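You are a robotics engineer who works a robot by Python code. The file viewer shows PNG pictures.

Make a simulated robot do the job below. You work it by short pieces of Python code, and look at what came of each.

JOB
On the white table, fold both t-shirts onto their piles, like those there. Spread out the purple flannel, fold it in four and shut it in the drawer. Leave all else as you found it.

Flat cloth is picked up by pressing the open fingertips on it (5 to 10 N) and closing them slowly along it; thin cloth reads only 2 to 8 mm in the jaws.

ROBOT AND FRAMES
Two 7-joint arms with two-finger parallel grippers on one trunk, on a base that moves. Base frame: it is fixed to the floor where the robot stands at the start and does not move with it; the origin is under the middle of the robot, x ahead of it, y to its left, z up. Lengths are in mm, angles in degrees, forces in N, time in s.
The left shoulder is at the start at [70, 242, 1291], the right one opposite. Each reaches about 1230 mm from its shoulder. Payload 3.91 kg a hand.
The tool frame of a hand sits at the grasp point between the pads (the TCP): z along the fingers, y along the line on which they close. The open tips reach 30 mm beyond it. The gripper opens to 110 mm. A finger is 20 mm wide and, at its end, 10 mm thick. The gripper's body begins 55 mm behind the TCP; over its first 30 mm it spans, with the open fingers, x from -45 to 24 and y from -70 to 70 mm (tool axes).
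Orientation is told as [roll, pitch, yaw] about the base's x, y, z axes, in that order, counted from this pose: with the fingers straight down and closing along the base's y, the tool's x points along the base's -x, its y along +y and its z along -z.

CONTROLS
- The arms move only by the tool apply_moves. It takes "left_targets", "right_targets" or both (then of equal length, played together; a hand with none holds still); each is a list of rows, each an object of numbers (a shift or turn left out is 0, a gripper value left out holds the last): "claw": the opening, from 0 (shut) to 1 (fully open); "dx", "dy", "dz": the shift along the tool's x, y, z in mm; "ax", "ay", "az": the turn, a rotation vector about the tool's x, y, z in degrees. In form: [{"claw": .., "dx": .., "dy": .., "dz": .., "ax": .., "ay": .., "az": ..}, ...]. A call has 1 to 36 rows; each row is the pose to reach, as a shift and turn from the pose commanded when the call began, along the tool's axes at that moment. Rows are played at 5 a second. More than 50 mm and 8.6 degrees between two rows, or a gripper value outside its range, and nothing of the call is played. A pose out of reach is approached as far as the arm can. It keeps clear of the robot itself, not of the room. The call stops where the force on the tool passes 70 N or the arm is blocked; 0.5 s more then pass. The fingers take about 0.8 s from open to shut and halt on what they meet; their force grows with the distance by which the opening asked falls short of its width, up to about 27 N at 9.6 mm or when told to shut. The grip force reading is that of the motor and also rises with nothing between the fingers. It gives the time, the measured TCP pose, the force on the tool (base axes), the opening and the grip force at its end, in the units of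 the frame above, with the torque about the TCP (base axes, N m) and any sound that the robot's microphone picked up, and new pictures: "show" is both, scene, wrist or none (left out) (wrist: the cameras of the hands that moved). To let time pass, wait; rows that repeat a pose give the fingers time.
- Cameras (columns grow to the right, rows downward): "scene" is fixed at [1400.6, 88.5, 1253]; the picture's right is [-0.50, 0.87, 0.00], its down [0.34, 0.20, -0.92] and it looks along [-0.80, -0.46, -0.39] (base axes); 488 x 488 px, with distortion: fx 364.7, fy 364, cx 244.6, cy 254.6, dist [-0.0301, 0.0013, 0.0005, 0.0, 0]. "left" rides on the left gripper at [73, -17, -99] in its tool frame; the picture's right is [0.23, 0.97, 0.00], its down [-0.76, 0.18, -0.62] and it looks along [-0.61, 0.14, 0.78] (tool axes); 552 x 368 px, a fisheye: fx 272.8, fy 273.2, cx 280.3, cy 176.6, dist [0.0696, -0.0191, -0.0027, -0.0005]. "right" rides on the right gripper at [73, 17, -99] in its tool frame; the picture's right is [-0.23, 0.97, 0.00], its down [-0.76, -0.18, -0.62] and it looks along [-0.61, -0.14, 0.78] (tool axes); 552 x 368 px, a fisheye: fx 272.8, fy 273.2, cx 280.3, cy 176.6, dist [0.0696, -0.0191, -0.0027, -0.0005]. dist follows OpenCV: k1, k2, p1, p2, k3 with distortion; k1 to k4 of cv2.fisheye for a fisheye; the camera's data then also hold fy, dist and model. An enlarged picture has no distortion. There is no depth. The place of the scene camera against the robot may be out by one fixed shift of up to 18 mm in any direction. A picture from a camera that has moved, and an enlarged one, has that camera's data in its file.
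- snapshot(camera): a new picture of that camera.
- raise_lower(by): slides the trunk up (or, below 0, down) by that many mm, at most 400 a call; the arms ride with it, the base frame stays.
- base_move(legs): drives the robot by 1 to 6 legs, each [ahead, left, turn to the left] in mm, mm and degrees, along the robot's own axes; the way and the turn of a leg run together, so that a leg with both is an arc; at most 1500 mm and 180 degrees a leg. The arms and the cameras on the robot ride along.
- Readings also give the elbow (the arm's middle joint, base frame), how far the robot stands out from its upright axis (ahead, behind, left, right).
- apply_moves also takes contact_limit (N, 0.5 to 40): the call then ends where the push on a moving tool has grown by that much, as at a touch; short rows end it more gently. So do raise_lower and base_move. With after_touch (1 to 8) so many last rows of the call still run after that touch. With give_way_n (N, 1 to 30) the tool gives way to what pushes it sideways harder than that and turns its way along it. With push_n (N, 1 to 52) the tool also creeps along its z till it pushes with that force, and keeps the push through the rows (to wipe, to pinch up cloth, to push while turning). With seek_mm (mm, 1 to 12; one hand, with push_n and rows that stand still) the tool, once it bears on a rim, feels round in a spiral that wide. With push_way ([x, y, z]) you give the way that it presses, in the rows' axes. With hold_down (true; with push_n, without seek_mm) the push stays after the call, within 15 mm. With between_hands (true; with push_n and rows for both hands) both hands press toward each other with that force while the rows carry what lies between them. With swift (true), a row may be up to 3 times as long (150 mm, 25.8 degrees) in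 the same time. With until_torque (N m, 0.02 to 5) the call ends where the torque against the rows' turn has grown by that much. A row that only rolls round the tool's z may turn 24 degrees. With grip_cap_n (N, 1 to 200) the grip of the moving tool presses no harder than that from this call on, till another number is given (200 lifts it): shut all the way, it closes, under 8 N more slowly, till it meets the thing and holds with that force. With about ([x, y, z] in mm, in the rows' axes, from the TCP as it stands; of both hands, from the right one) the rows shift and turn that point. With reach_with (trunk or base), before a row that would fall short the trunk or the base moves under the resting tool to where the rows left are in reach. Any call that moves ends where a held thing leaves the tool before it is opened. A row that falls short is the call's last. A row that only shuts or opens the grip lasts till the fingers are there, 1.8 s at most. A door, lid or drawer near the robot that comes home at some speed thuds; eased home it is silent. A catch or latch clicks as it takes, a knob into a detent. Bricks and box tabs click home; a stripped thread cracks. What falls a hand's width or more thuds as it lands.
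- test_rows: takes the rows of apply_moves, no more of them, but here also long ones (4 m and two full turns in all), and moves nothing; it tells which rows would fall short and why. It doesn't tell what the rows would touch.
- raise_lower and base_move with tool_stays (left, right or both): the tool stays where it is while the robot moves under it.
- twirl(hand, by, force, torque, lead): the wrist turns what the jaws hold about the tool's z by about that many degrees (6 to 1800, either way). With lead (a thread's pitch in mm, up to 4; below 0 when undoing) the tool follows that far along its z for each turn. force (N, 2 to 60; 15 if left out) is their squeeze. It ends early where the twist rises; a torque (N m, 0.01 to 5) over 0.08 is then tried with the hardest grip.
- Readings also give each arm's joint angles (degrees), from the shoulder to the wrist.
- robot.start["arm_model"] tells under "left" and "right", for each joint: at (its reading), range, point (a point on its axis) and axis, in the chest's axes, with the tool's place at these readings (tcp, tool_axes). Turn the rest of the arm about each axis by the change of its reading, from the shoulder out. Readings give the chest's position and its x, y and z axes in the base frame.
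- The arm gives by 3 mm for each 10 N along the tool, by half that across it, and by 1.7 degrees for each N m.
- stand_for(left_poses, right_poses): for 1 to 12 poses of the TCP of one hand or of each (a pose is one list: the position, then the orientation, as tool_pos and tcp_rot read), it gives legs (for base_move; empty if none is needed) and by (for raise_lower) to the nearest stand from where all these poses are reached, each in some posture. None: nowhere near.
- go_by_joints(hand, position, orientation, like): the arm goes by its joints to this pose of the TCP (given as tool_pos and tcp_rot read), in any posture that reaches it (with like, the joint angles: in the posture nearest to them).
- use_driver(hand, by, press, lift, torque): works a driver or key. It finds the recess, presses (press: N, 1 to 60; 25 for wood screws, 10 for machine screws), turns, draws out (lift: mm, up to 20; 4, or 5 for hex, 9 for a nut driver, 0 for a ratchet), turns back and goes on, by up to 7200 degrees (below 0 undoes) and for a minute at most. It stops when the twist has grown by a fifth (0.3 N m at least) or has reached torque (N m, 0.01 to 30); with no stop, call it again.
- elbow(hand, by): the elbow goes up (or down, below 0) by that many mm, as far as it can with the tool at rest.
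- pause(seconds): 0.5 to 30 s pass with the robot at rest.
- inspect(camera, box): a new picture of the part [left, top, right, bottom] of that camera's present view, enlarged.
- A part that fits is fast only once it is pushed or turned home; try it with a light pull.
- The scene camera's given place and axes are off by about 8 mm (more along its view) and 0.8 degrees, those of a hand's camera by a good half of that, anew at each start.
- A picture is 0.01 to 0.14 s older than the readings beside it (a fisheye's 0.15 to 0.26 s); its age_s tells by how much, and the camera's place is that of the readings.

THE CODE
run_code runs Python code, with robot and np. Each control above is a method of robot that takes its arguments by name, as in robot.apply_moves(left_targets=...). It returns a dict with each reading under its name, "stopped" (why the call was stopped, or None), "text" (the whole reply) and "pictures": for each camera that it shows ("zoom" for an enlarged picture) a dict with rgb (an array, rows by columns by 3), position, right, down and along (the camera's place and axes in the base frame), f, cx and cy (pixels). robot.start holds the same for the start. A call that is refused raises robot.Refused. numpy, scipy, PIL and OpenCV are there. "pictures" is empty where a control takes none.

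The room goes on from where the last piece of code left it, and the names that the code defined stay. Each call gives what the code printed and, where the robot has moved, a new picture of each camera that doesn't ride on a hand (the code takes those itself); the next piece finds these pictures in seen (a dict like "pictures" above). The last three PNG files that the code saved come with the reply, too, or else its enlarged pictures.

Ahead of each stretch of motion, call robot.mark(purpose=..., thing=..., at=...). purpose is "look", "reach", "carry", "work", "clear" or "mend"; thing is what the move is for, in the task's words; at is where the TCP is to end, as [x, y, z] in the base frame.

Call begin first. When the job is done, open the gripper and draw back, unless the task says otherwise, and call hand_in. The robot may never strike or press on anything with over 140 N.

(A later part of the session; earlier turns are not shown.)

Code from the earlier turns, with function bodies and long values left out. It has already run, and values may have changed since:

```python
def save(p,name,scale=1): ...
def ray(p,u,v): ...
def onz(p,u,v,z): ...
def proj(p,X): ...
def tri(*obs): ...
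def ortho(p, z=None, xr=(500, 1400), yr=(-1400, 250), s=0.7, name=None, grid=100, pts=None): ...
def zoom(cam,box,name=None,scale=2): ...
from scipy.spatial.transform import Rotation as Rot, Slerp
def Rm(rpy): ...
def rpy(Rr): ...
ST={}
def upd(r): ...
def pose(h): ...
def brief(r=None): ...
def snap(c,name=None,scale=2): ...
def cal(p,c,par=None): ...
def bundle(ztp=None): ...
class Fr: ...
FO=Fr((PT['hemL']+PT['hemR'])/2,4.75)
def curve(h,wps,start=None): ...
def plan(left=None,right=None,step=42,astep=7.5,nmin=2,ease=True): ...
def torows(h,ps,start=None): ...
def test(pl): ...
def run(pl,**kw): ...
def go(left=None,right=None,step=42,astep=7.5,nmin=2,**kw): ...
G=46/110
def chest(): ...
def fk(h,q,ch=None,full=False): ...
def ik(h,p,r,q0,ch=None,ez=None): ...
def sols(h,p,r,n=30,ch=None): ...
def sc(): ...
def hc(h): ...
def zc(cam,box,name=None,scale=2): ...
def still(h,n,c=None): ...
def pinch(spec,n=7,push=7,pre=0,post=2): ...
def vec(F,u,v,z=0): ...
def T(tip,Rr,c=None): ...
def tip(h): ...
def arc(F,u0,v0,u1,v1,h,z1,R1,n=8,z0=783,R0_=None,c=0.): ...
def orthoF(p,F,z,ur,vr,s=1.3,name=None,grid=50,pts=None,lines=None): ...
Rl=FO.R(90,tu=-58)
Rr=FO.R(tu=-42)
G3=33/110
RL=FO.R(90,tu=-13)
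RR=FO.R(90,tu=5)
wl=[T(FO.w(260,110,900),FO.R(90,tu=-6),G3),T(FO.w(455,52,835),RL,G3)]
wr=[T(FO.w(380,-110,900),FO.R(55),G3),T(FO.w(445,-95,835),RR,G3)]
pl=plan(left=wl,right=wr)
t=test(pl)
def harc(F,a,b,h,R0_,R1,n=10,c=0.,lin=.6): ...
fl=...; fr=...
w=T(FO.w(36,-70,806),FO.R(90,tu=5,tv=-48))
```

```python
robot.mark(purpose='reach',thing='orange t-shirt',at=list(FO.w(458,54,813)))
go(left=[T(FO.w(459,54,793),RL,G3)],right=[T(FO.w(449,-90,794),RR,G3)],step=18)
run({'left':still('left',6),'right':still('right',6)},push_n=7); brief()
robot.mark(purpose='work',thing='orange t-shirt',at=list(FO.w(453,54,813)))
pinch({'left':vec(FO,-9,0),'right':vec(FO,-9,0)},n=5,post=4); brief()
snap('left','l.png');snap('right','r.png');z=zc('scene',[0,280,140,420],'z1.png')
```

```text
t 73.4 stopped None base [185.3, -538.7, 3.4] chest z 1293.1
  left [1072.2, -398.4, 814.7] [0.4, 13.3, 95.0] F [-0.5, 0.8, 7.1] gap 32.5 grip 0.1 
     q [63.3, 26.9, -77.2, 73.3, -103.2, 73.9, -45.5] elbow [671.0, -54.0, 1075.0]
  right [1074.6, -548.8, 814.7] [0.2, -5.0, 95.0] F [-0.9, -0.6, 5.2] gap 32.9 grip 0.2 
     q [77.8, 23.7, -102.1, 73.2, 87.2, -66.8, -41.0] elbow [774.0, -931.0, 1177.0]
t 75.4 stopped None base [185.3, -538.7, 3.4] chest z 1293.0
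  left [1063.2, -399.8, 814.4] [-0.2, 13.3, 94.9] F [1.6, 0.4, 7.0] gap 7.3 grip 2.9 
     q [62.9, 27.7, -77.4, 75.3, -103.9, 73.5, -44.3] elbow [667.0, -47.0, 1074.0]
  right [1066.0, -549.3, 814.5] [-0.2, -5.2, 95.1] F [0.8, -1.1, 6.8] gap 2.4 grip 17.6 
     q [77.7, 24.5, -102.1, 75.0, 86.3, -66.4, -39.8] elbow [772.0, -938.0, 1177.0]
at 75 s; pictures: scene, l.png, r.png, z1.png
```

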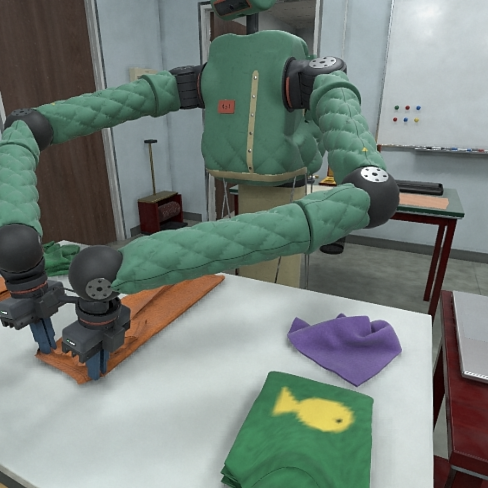

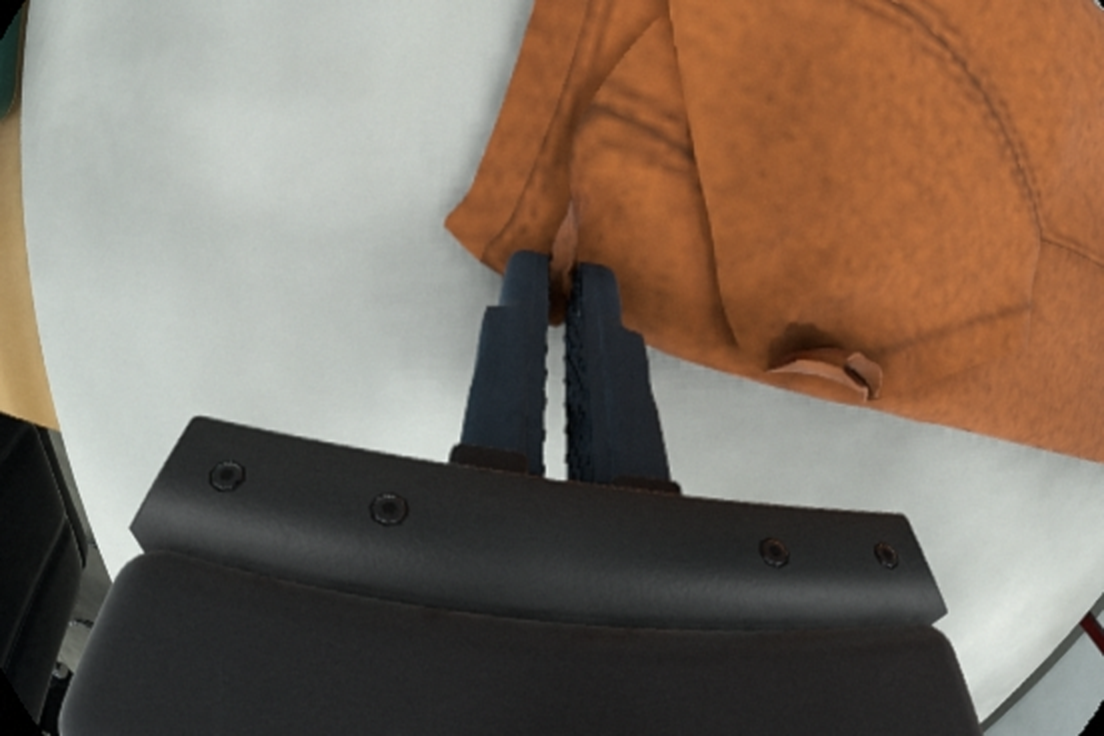

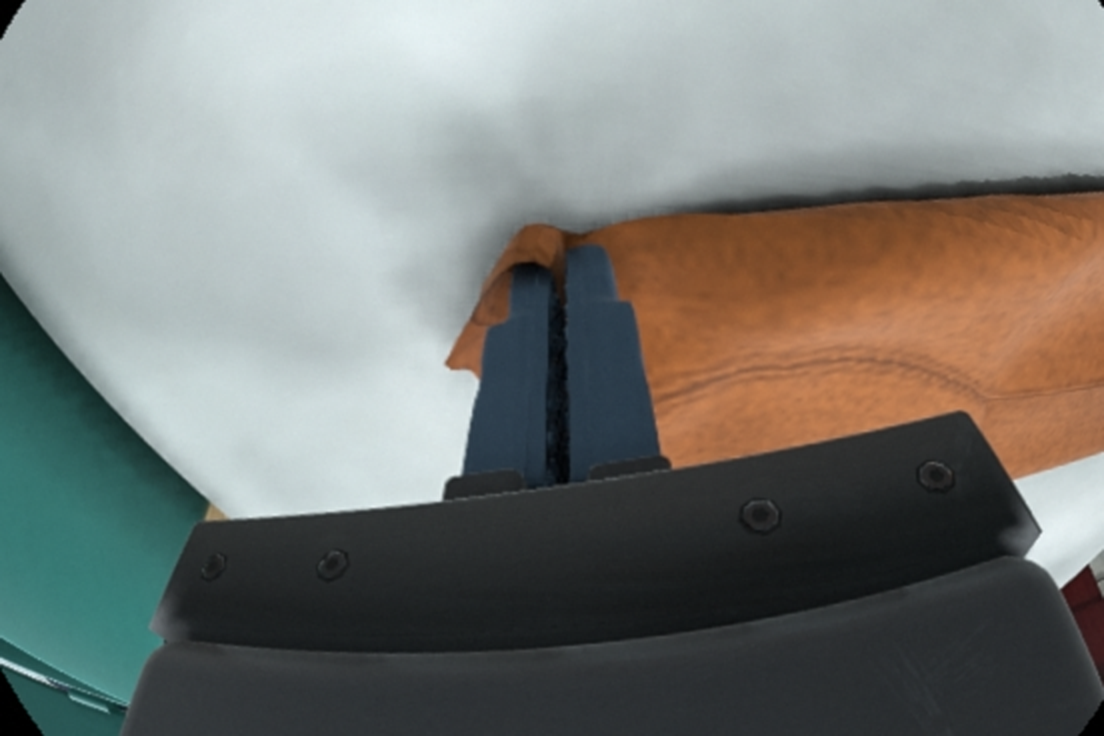

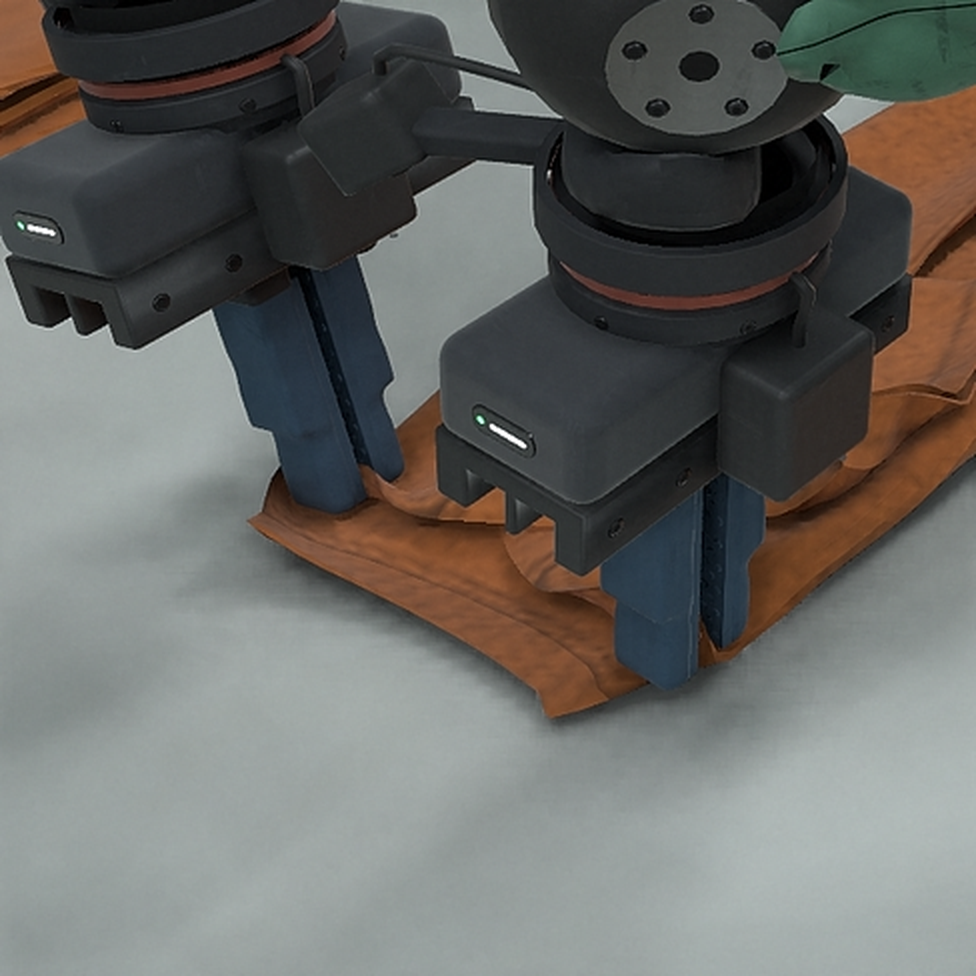

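```python
fl=harc(FO,(450,54,786),(27,72,806),140,RL,FO.R(90,tu=-13,tv=-26)); fr=harc(FO,(440,-90,786),(34,-70,806),135,RR,FO.R(90,tu=5,tv=-45))
t=test(plan(left=fl,right=fr,step=30))
robot.mark(purpose='work',thing='orange t-shirt',at=list(fl[-1][0]))
pl=plan(left=fl[:4],right=fr[:4],step=30)
pl={h:[(pl[h][0][0]*.3+pose(h)[0]*.7,pose(h)[1],0.)]+pl[h] for h in pl}
run(pl);brief()
snap('left','l.png');snap('right','r.png');z=zc('scene',[10,220,230,420],'z1.png')
```

```text
19 rows: every row is in reach
t 77.8 stopped None base [185.3, -538.7, 3.4] chest z 1293.3
  left [898.0, -403.4, 952.6] [-9.9, 12.7, 92.6] F [0.1, -0.3, -0.1] gap 3.5 grip 25.9 
     q [64.9, 42.2, -76.4, 112.0, -112.7, 77.7, -22.5] elbow [603.0, 66.0, 1120.0]
  right [902.7, -556.0, 947.4] [-18.0, -4.6, 96.0] F [-0.4, -0.1, -0.2] gap 2.4 grip 17.3 
     q [86.4, 37.5, -104.3, 114.1, 62.5, -68.1, -8.0] elbow [734.0, -1050.0, 1255.0]
at 79 s; pictures: scene, l.png, r.png, z1.png
```

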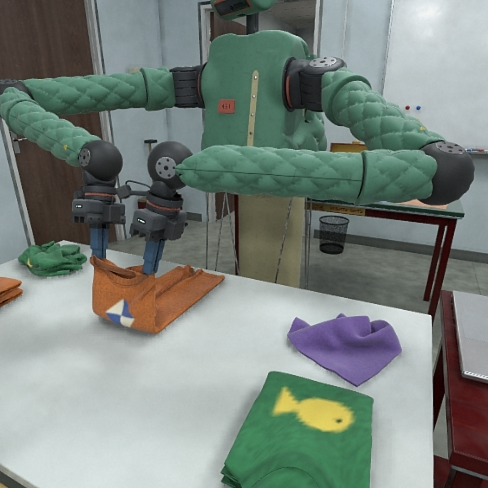

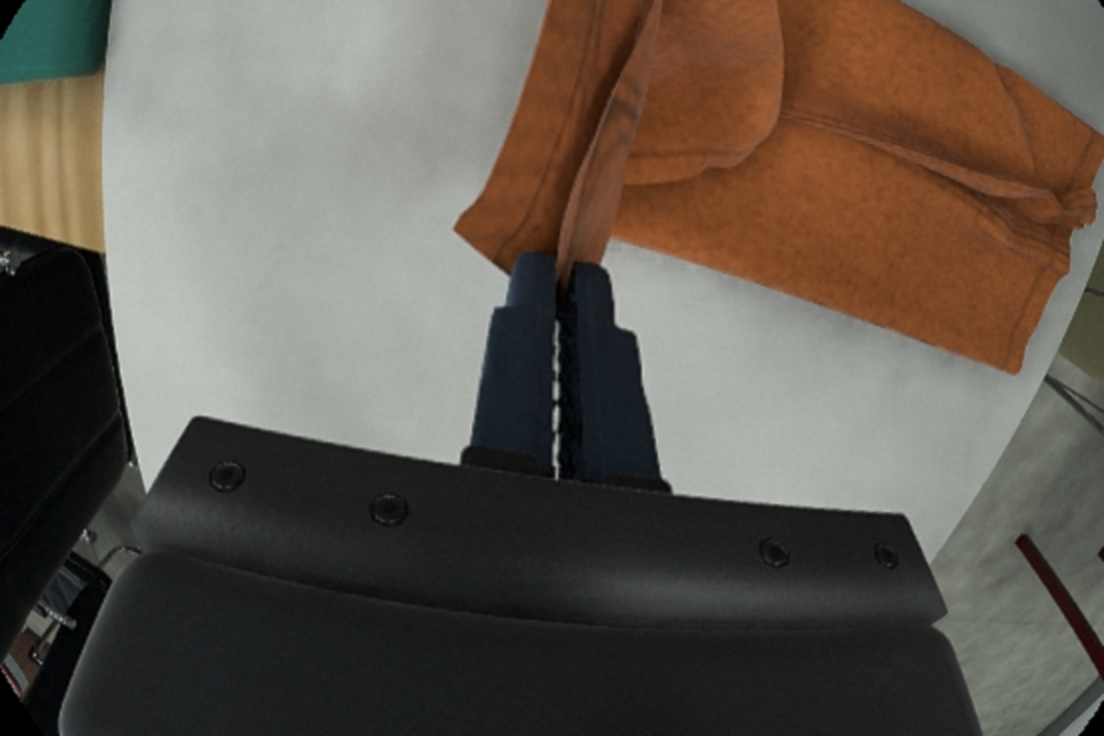

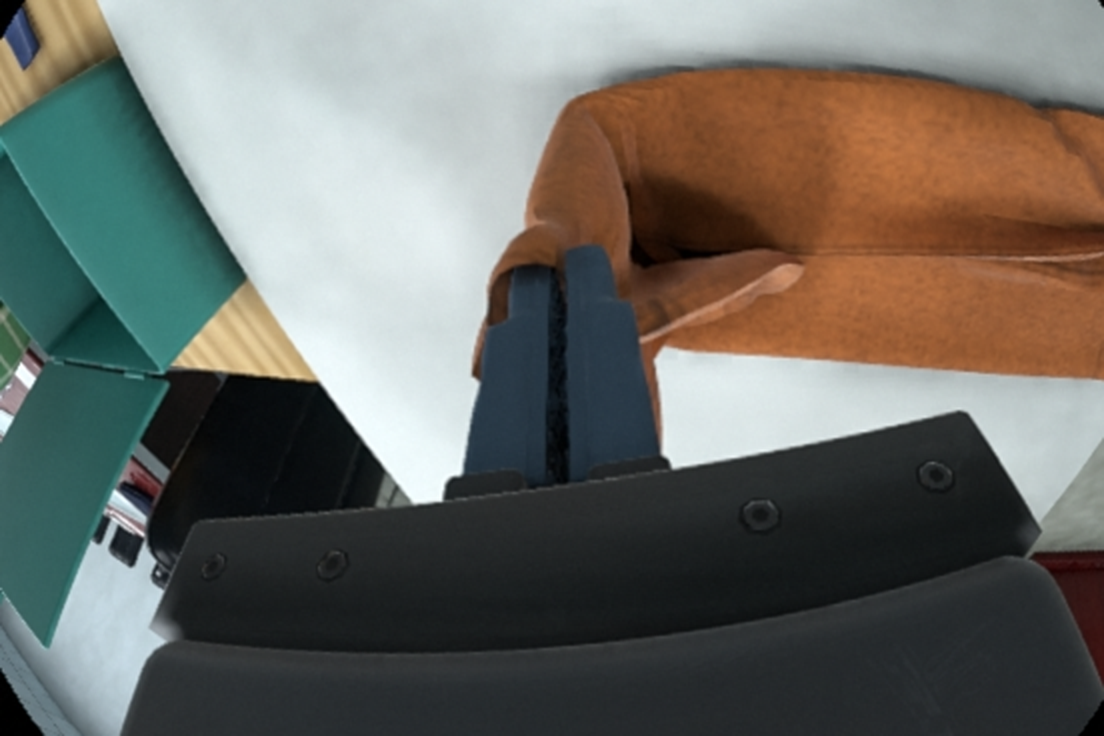

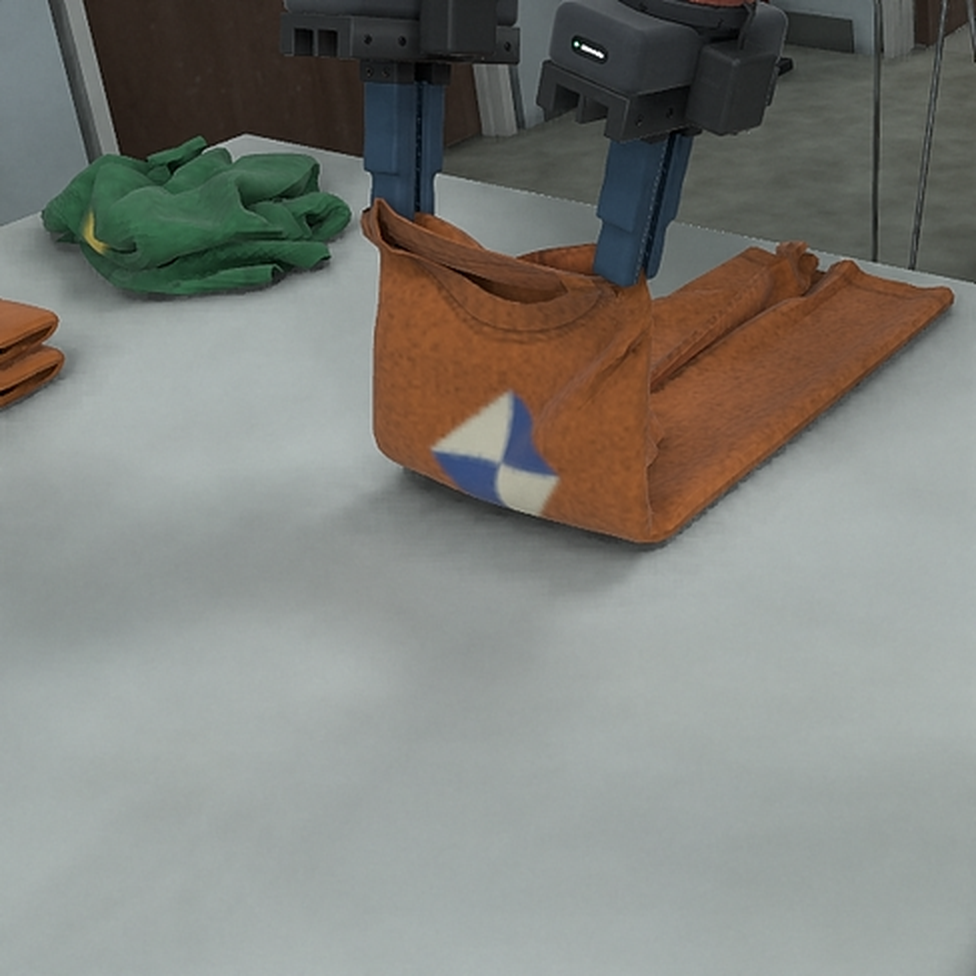

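```python
pl=plan(left=fl[4:],right=fr[4:],step=28); t=test(pl)
if 'every row' in t['text']:
    run(pl);brief()
    snap('left','l.png');snap('right','r.png');z=zc('scene',[90,220,250,350],'z1.png')
```

```text
12 rows: every row is in reach
t 83.6 stopped None base [185.3, -538.7, 3.4] chest z 1292.6
  left [627.8, -414.8, 830.8] [-26.9, 11.8, 88.8] F [0.2, -0.1, 0.8] gap 3.5 grip 25.8 
     q [44.8, 50.7, -89.5, 139.6, -161.4, 76.4, 0.4] elbow [473.0, 116.0, 1028.0]
  right [637.1, -566.7, 827.1] [-45.2, -3.6, 98.5] F [0.3, -0.7, -0.3] gap 2.4 grip 17.5 
     q [67.7, 34.6, -122.1, 137.9, -0.1, -92.0, 25.2] elbow [704.0, -1033.0, 1098.0]
at 84 s; pictures: scene, l.png, r.png, z1.png
```

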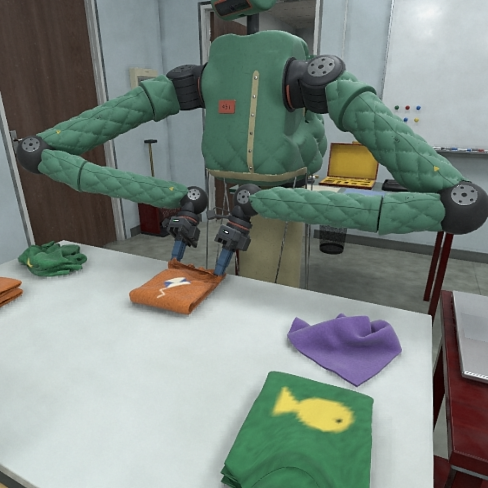

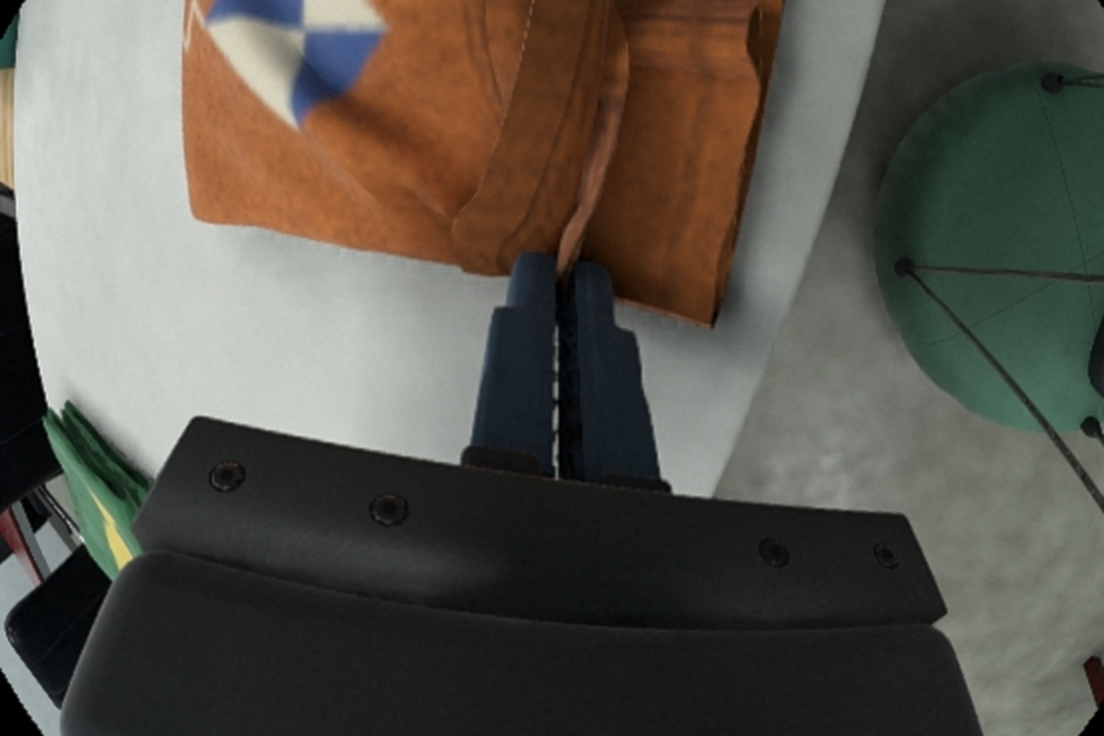

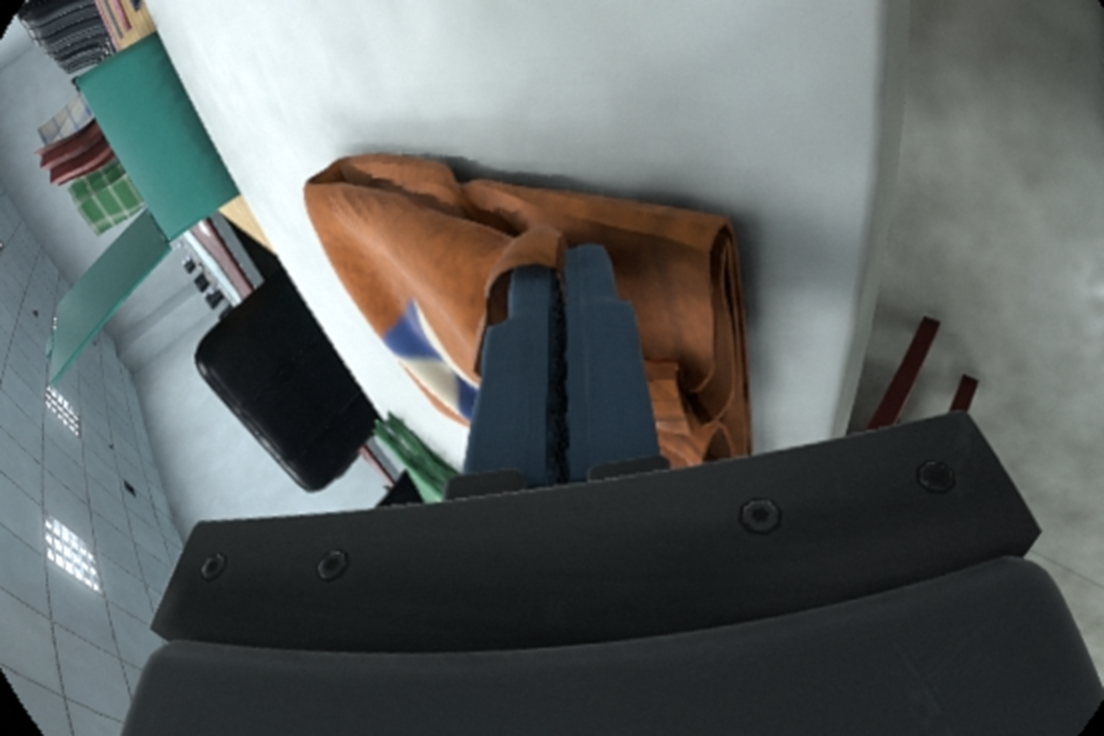

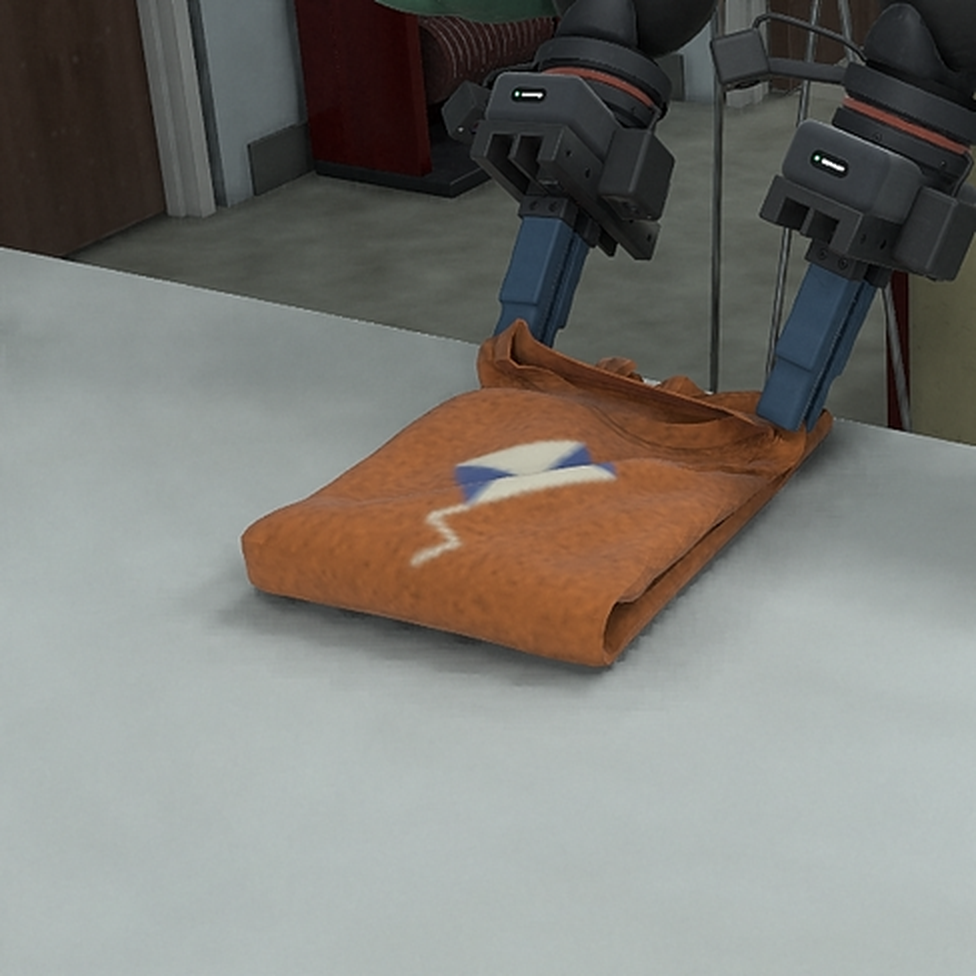

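```python
robot.mark(purpose='clear',thing='orange t-shirt',at=list(FO.w(60,200,950)))
pL,rL=pose('left');pR,rR=pose('right')
run({'left':[(pL,rL,.17)]*3,'right':[(pR,rR,.17)]*3})
wl=[T(FO.w(8,72,808),FO.R(90,tu=-13,tv=-22),.17),T(FO.w(-8,76,822),FO.R(90,tu=-13,tv=-14),.17),T(FO.w(0,110,880),FO.R(90,tu=-8,tv=-5),.3),T(FO.w(110,230,950),FO.R(90),.3)]
wr=[T(FO.w(12,-70,809),FO.R(90,tu=5,tv=-42),.17),T(FO.w(-6,-70,824),FO.R(90,tu=5,tv=-34),.17),T(FO.w(10,-65,880),FO.R(80,tv=-15),.3),T(FO.w(70,-60,930),FO.R(60),.6)]
pl=plan(left=wl,right=wr,step=30); t=test(pl)
if 'every row' in t['text']:
    run(pl);brief()
    R7=cal(snap('right','r.png'),'right');orthoF(R7,FO,800,(-60,300),(-180,180),s=2.5,name='o1.png',grid=20);z=zc('scene',[110,240,240,340],'z1.png')
```

```text
12 rows: every row is in reach
t 88.1 stopped None base [185.2, -538.7, 3.4] chest z 1292.8
  left [709.5, -256.6, 980.7] [-0.3, 0.4, 94.5] F [-0.4, 0.0, 0.5] gap 31.5 grip 0.0 
     q [64.4, 62.4, -77.2, 133.1, -105.8, 90.1, -19.8] elbow [466.0, 184.0, 1177.0]
  right [694.7, -547.6, 960.0] [0.1, 0.1, 64.5] F [-0.7, -0.3, 0.4] gap 66.1 grip 0.1 
     q [74.1, 37.2, -92.0, 130.8, 72.7, -89.6, 32.9] elbow [720.0, -1048.0, 1166.0]
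at 88 s; pictures: scene, r.png, o1.png, z1.png
```

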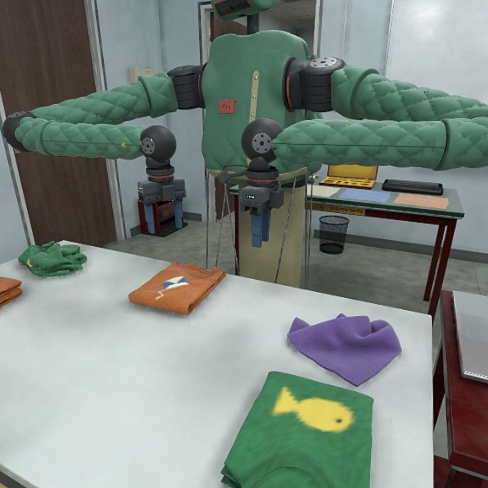

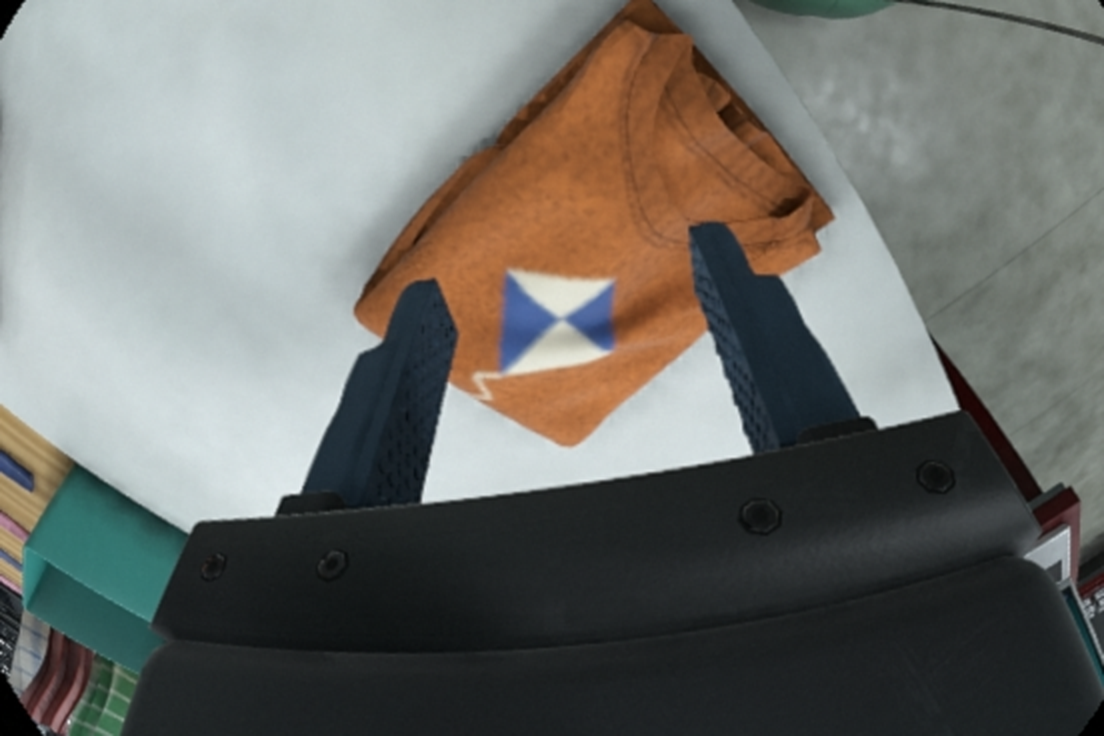

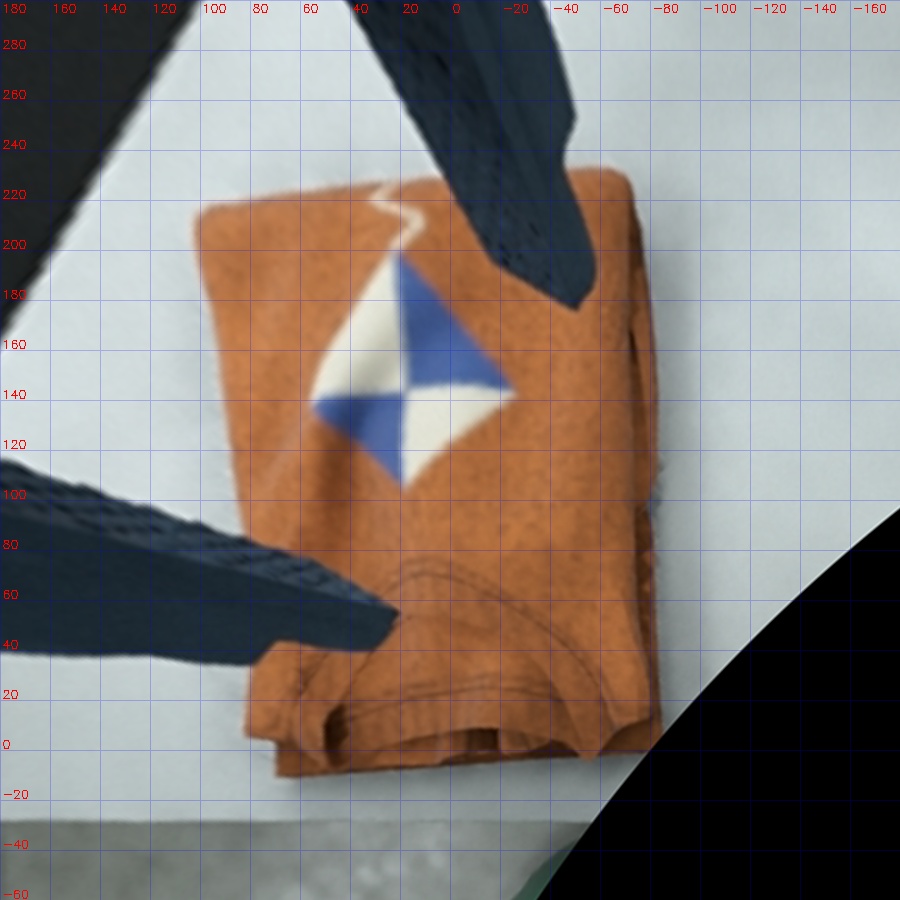

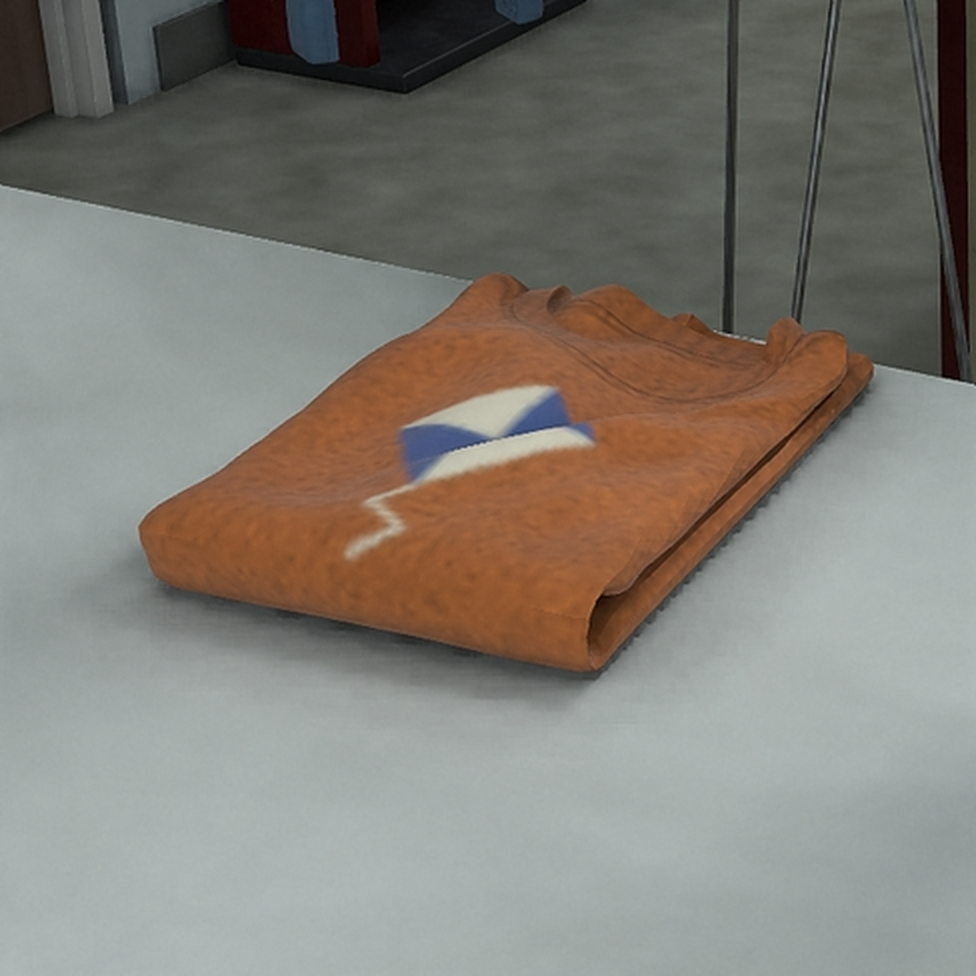

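```python
robot.mark(purpose='reach',thing='orange t-shirt',at=list(FO.w(118,4,830)))
w=[T(FO.w(100,-20,890),FO.R(0),.9),T(FO.w(118,4,830),FO.R(-66),1.)]
pl=plan(right=w); t=test(pl)
tw=[T(FO.w(118+62*k,4-14*k,792),FO.R(-66+185*k),1.) for k in np.linspace(0,1,7)]
test(plan(right=w+tw))
if 'every row' in t['text']:
    run(pl)
    go(right=[T(FO.w(118,4,784),FO.R(-66),1.)],step=8,contact_limit=2.5); brief()
    z=zc('scene',[110,220,250,350],'z1.png')
```

```text
17 rows: every row is in reach
43 rows: every row is in reach
STOPPED stopped in row 6 (right hand): the force on the tool changed by as much as was asked; the commanded pose now lies on the row's line, as far along as the tool got
t 94.2 stopped stopped in row 6 (right hand): the force on the tool changed by as much as was asked; the commanded pose now lies on the row's line, as far along as the tool got base [185.3, -538.7, 3.4] chest z 1293.1
  left [709.8, -256.1, 980.6] [0.0, 0.0, 94.5] F [-0.1, 0.1, 0.2] gap 31.5 grip 0.0 
     q [64.4, 62.2, -77.3, 132.9, -105.7, 90.6, -19.8] elbow [467.0, 183.0, 1177.0]
  right [737.0, -480.3, 825.8] [-0.1, -0.1, -61.1] F [-0.2, 0.4, 2.5] gap 108.8 grip 0.1 
     q [53.7, 28.6, -82.6, 115.7, 56.7, -93.8, 148.6] elbow [680.0, -979.0, 1004.0]
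at 94 s; pictures: scene, z1.png
```

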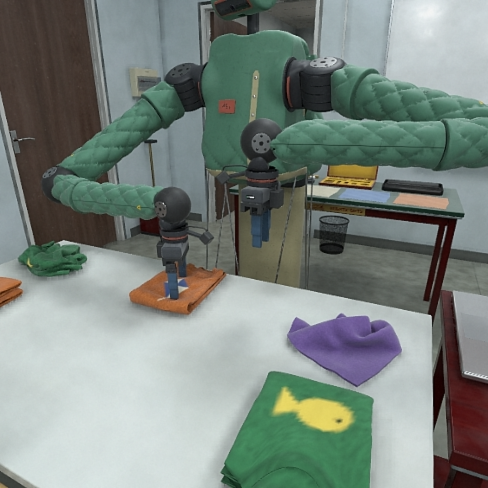

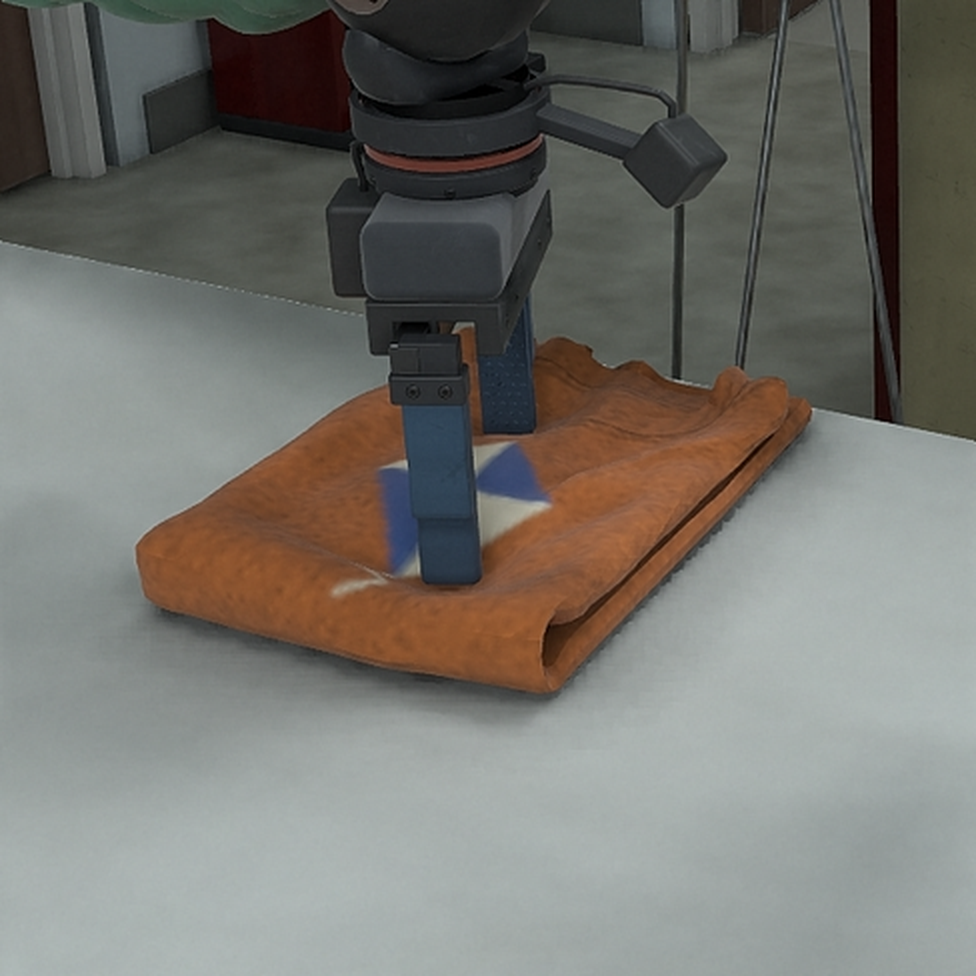

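```python
z0=tip('right')[2]-.7
def twp(k): return T(FO.w(118+62*min(1,k*2),4-14*k,z0),FO.R(-66+185*k),1.)
robot.mark(purpose='work',thing='orange t-shirt',at=list(twp(1)[0]))
go(right=[twp(k) for k in(.11,.22,.33)],astep=6.5); brief()
z=zc('scene',[90,220,250,360],'z1.png');snap('right','r.png');
```

```text
t 96.5 stopped None base [185.3, -538.7, 3.4] chest z 1293.0
  left [709.8, -256.1, 980.7] [0.0, 0.0, 94.5] F [-0.2, 0.0, 0.2] gap 31.5 grip 0.1 
     q [64.5, 62.2, -77.3, 132.9, -105.7, 90.6, -19.8] elbow [467.0, 183.0, 1177.0]
  right [777.9, -482.4, 825.2] [0.2, -0.1, -0.4] F [-0.9, 0.0, 2.4] gap 109.2 grip 0.1 
     q [63.0, 28.9, -90.8, 111.5, 62.5, -85.7, 87.8] elbow [718.0, -979.0, 1069.0]
at 97 s; pictures: scene, z1.png, r.png
```

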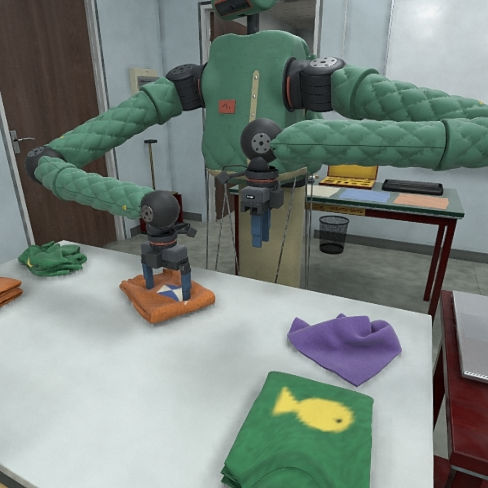

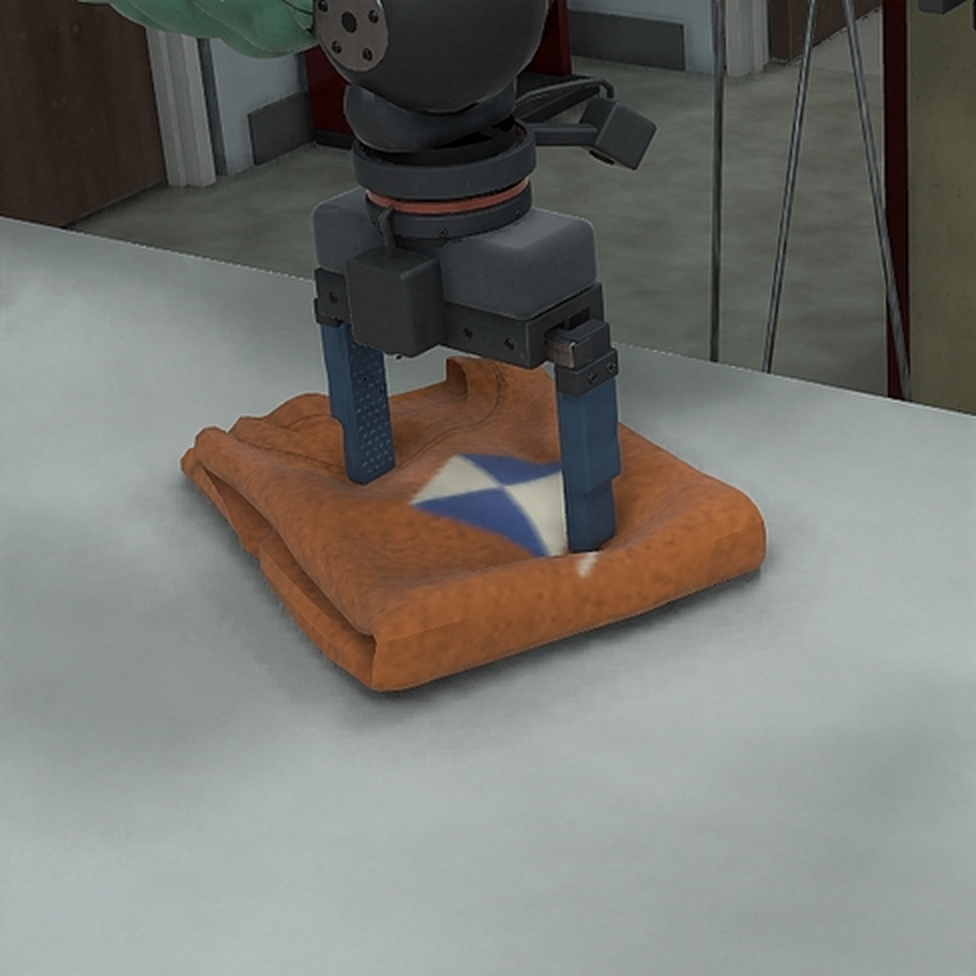

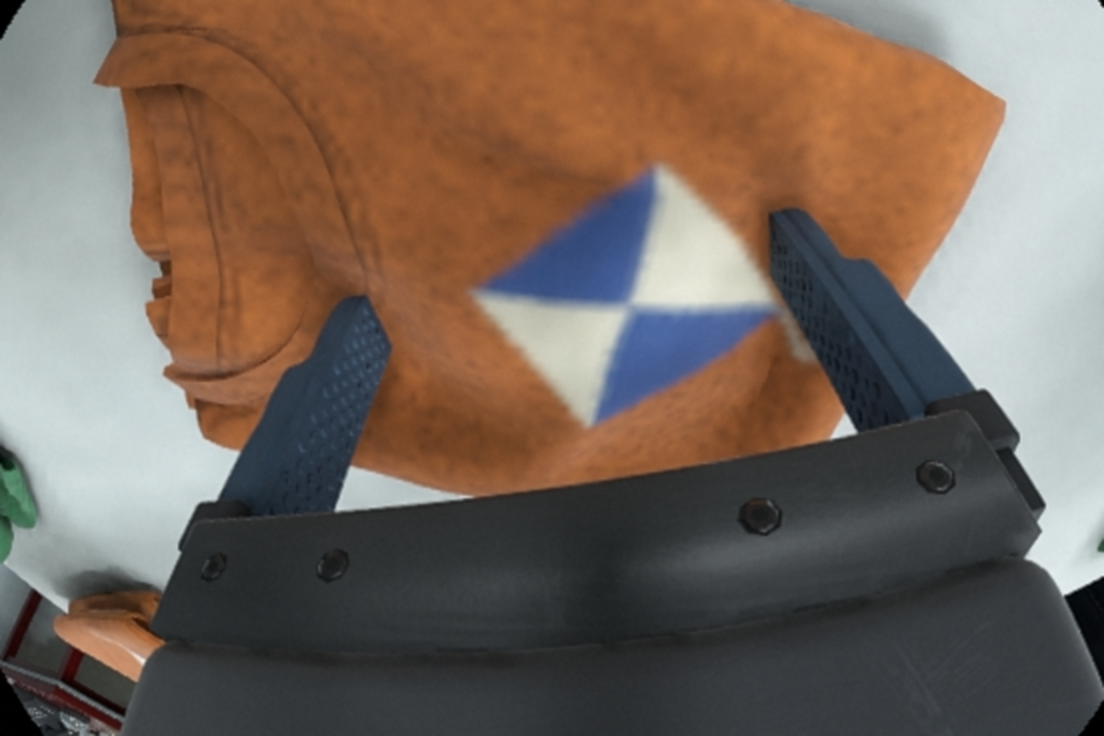

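```python
def twp(k): return T(FO.w(118+150*k,4-30*k,z0),FO.R(-66+183*k),1.)
robot.mark(purpose='work',thing='orange t-shirt',at=list(twp(1)[0]))
pl=plan(right=[twp(k) for k in np.linspace(.45,1,5)],astep=7); t=test(pl)
if 'every row' in t['text']:
    run(pl)
    robot.mark(purpose='reach',thing='orange t-shirt',at=list(FO.w(150,-85,900)))
    go(right=[T(FO.w(266,-28,835),FO.R(117),1.),T(FO.w(160,-95,880),FO.R(97,tu=4),.5)]);brief()
    z=zc('scene',[80,250,230,380],'z1.png');R8=hc('right');orthoF(R8,FO,805,(100,420),(-180,140),s=2.5,name='o1.png',grid=20);orthoF(z,FO,795,(100,420),(-180,140),s=2.5,name='o2.png',grid=20)
```

```text
18 rows: every row is in reach
t 102.4 stopped None base [185.3, -538.7, 3.4] chest z 1293.2
  left [709.9, -256.3, 980.7] [0.0, -0.1, 94.5] F [0.0, 0.0, -0.2] gap 31.5 grip 0.1 
     q [64.4, 62.2, -77.3, 132.9, -105.7, 90.6, -19.8] elbow [467.0, 183.0, 1177.0]
  right [787.9, -578.4, 908.3] [-0.6, -4.1, 102.2] F [-0.5, -0.3, 0.1] gap 54.6 grip 0.1 
     q [78.4, 40.9, -99.8, 120.4, 73.8, -75.5, -16.9] elbow [709.0, -1078.0, 1200.0]
at 102 s; pictures: scene, z1.png, o1.png, o2.png
```

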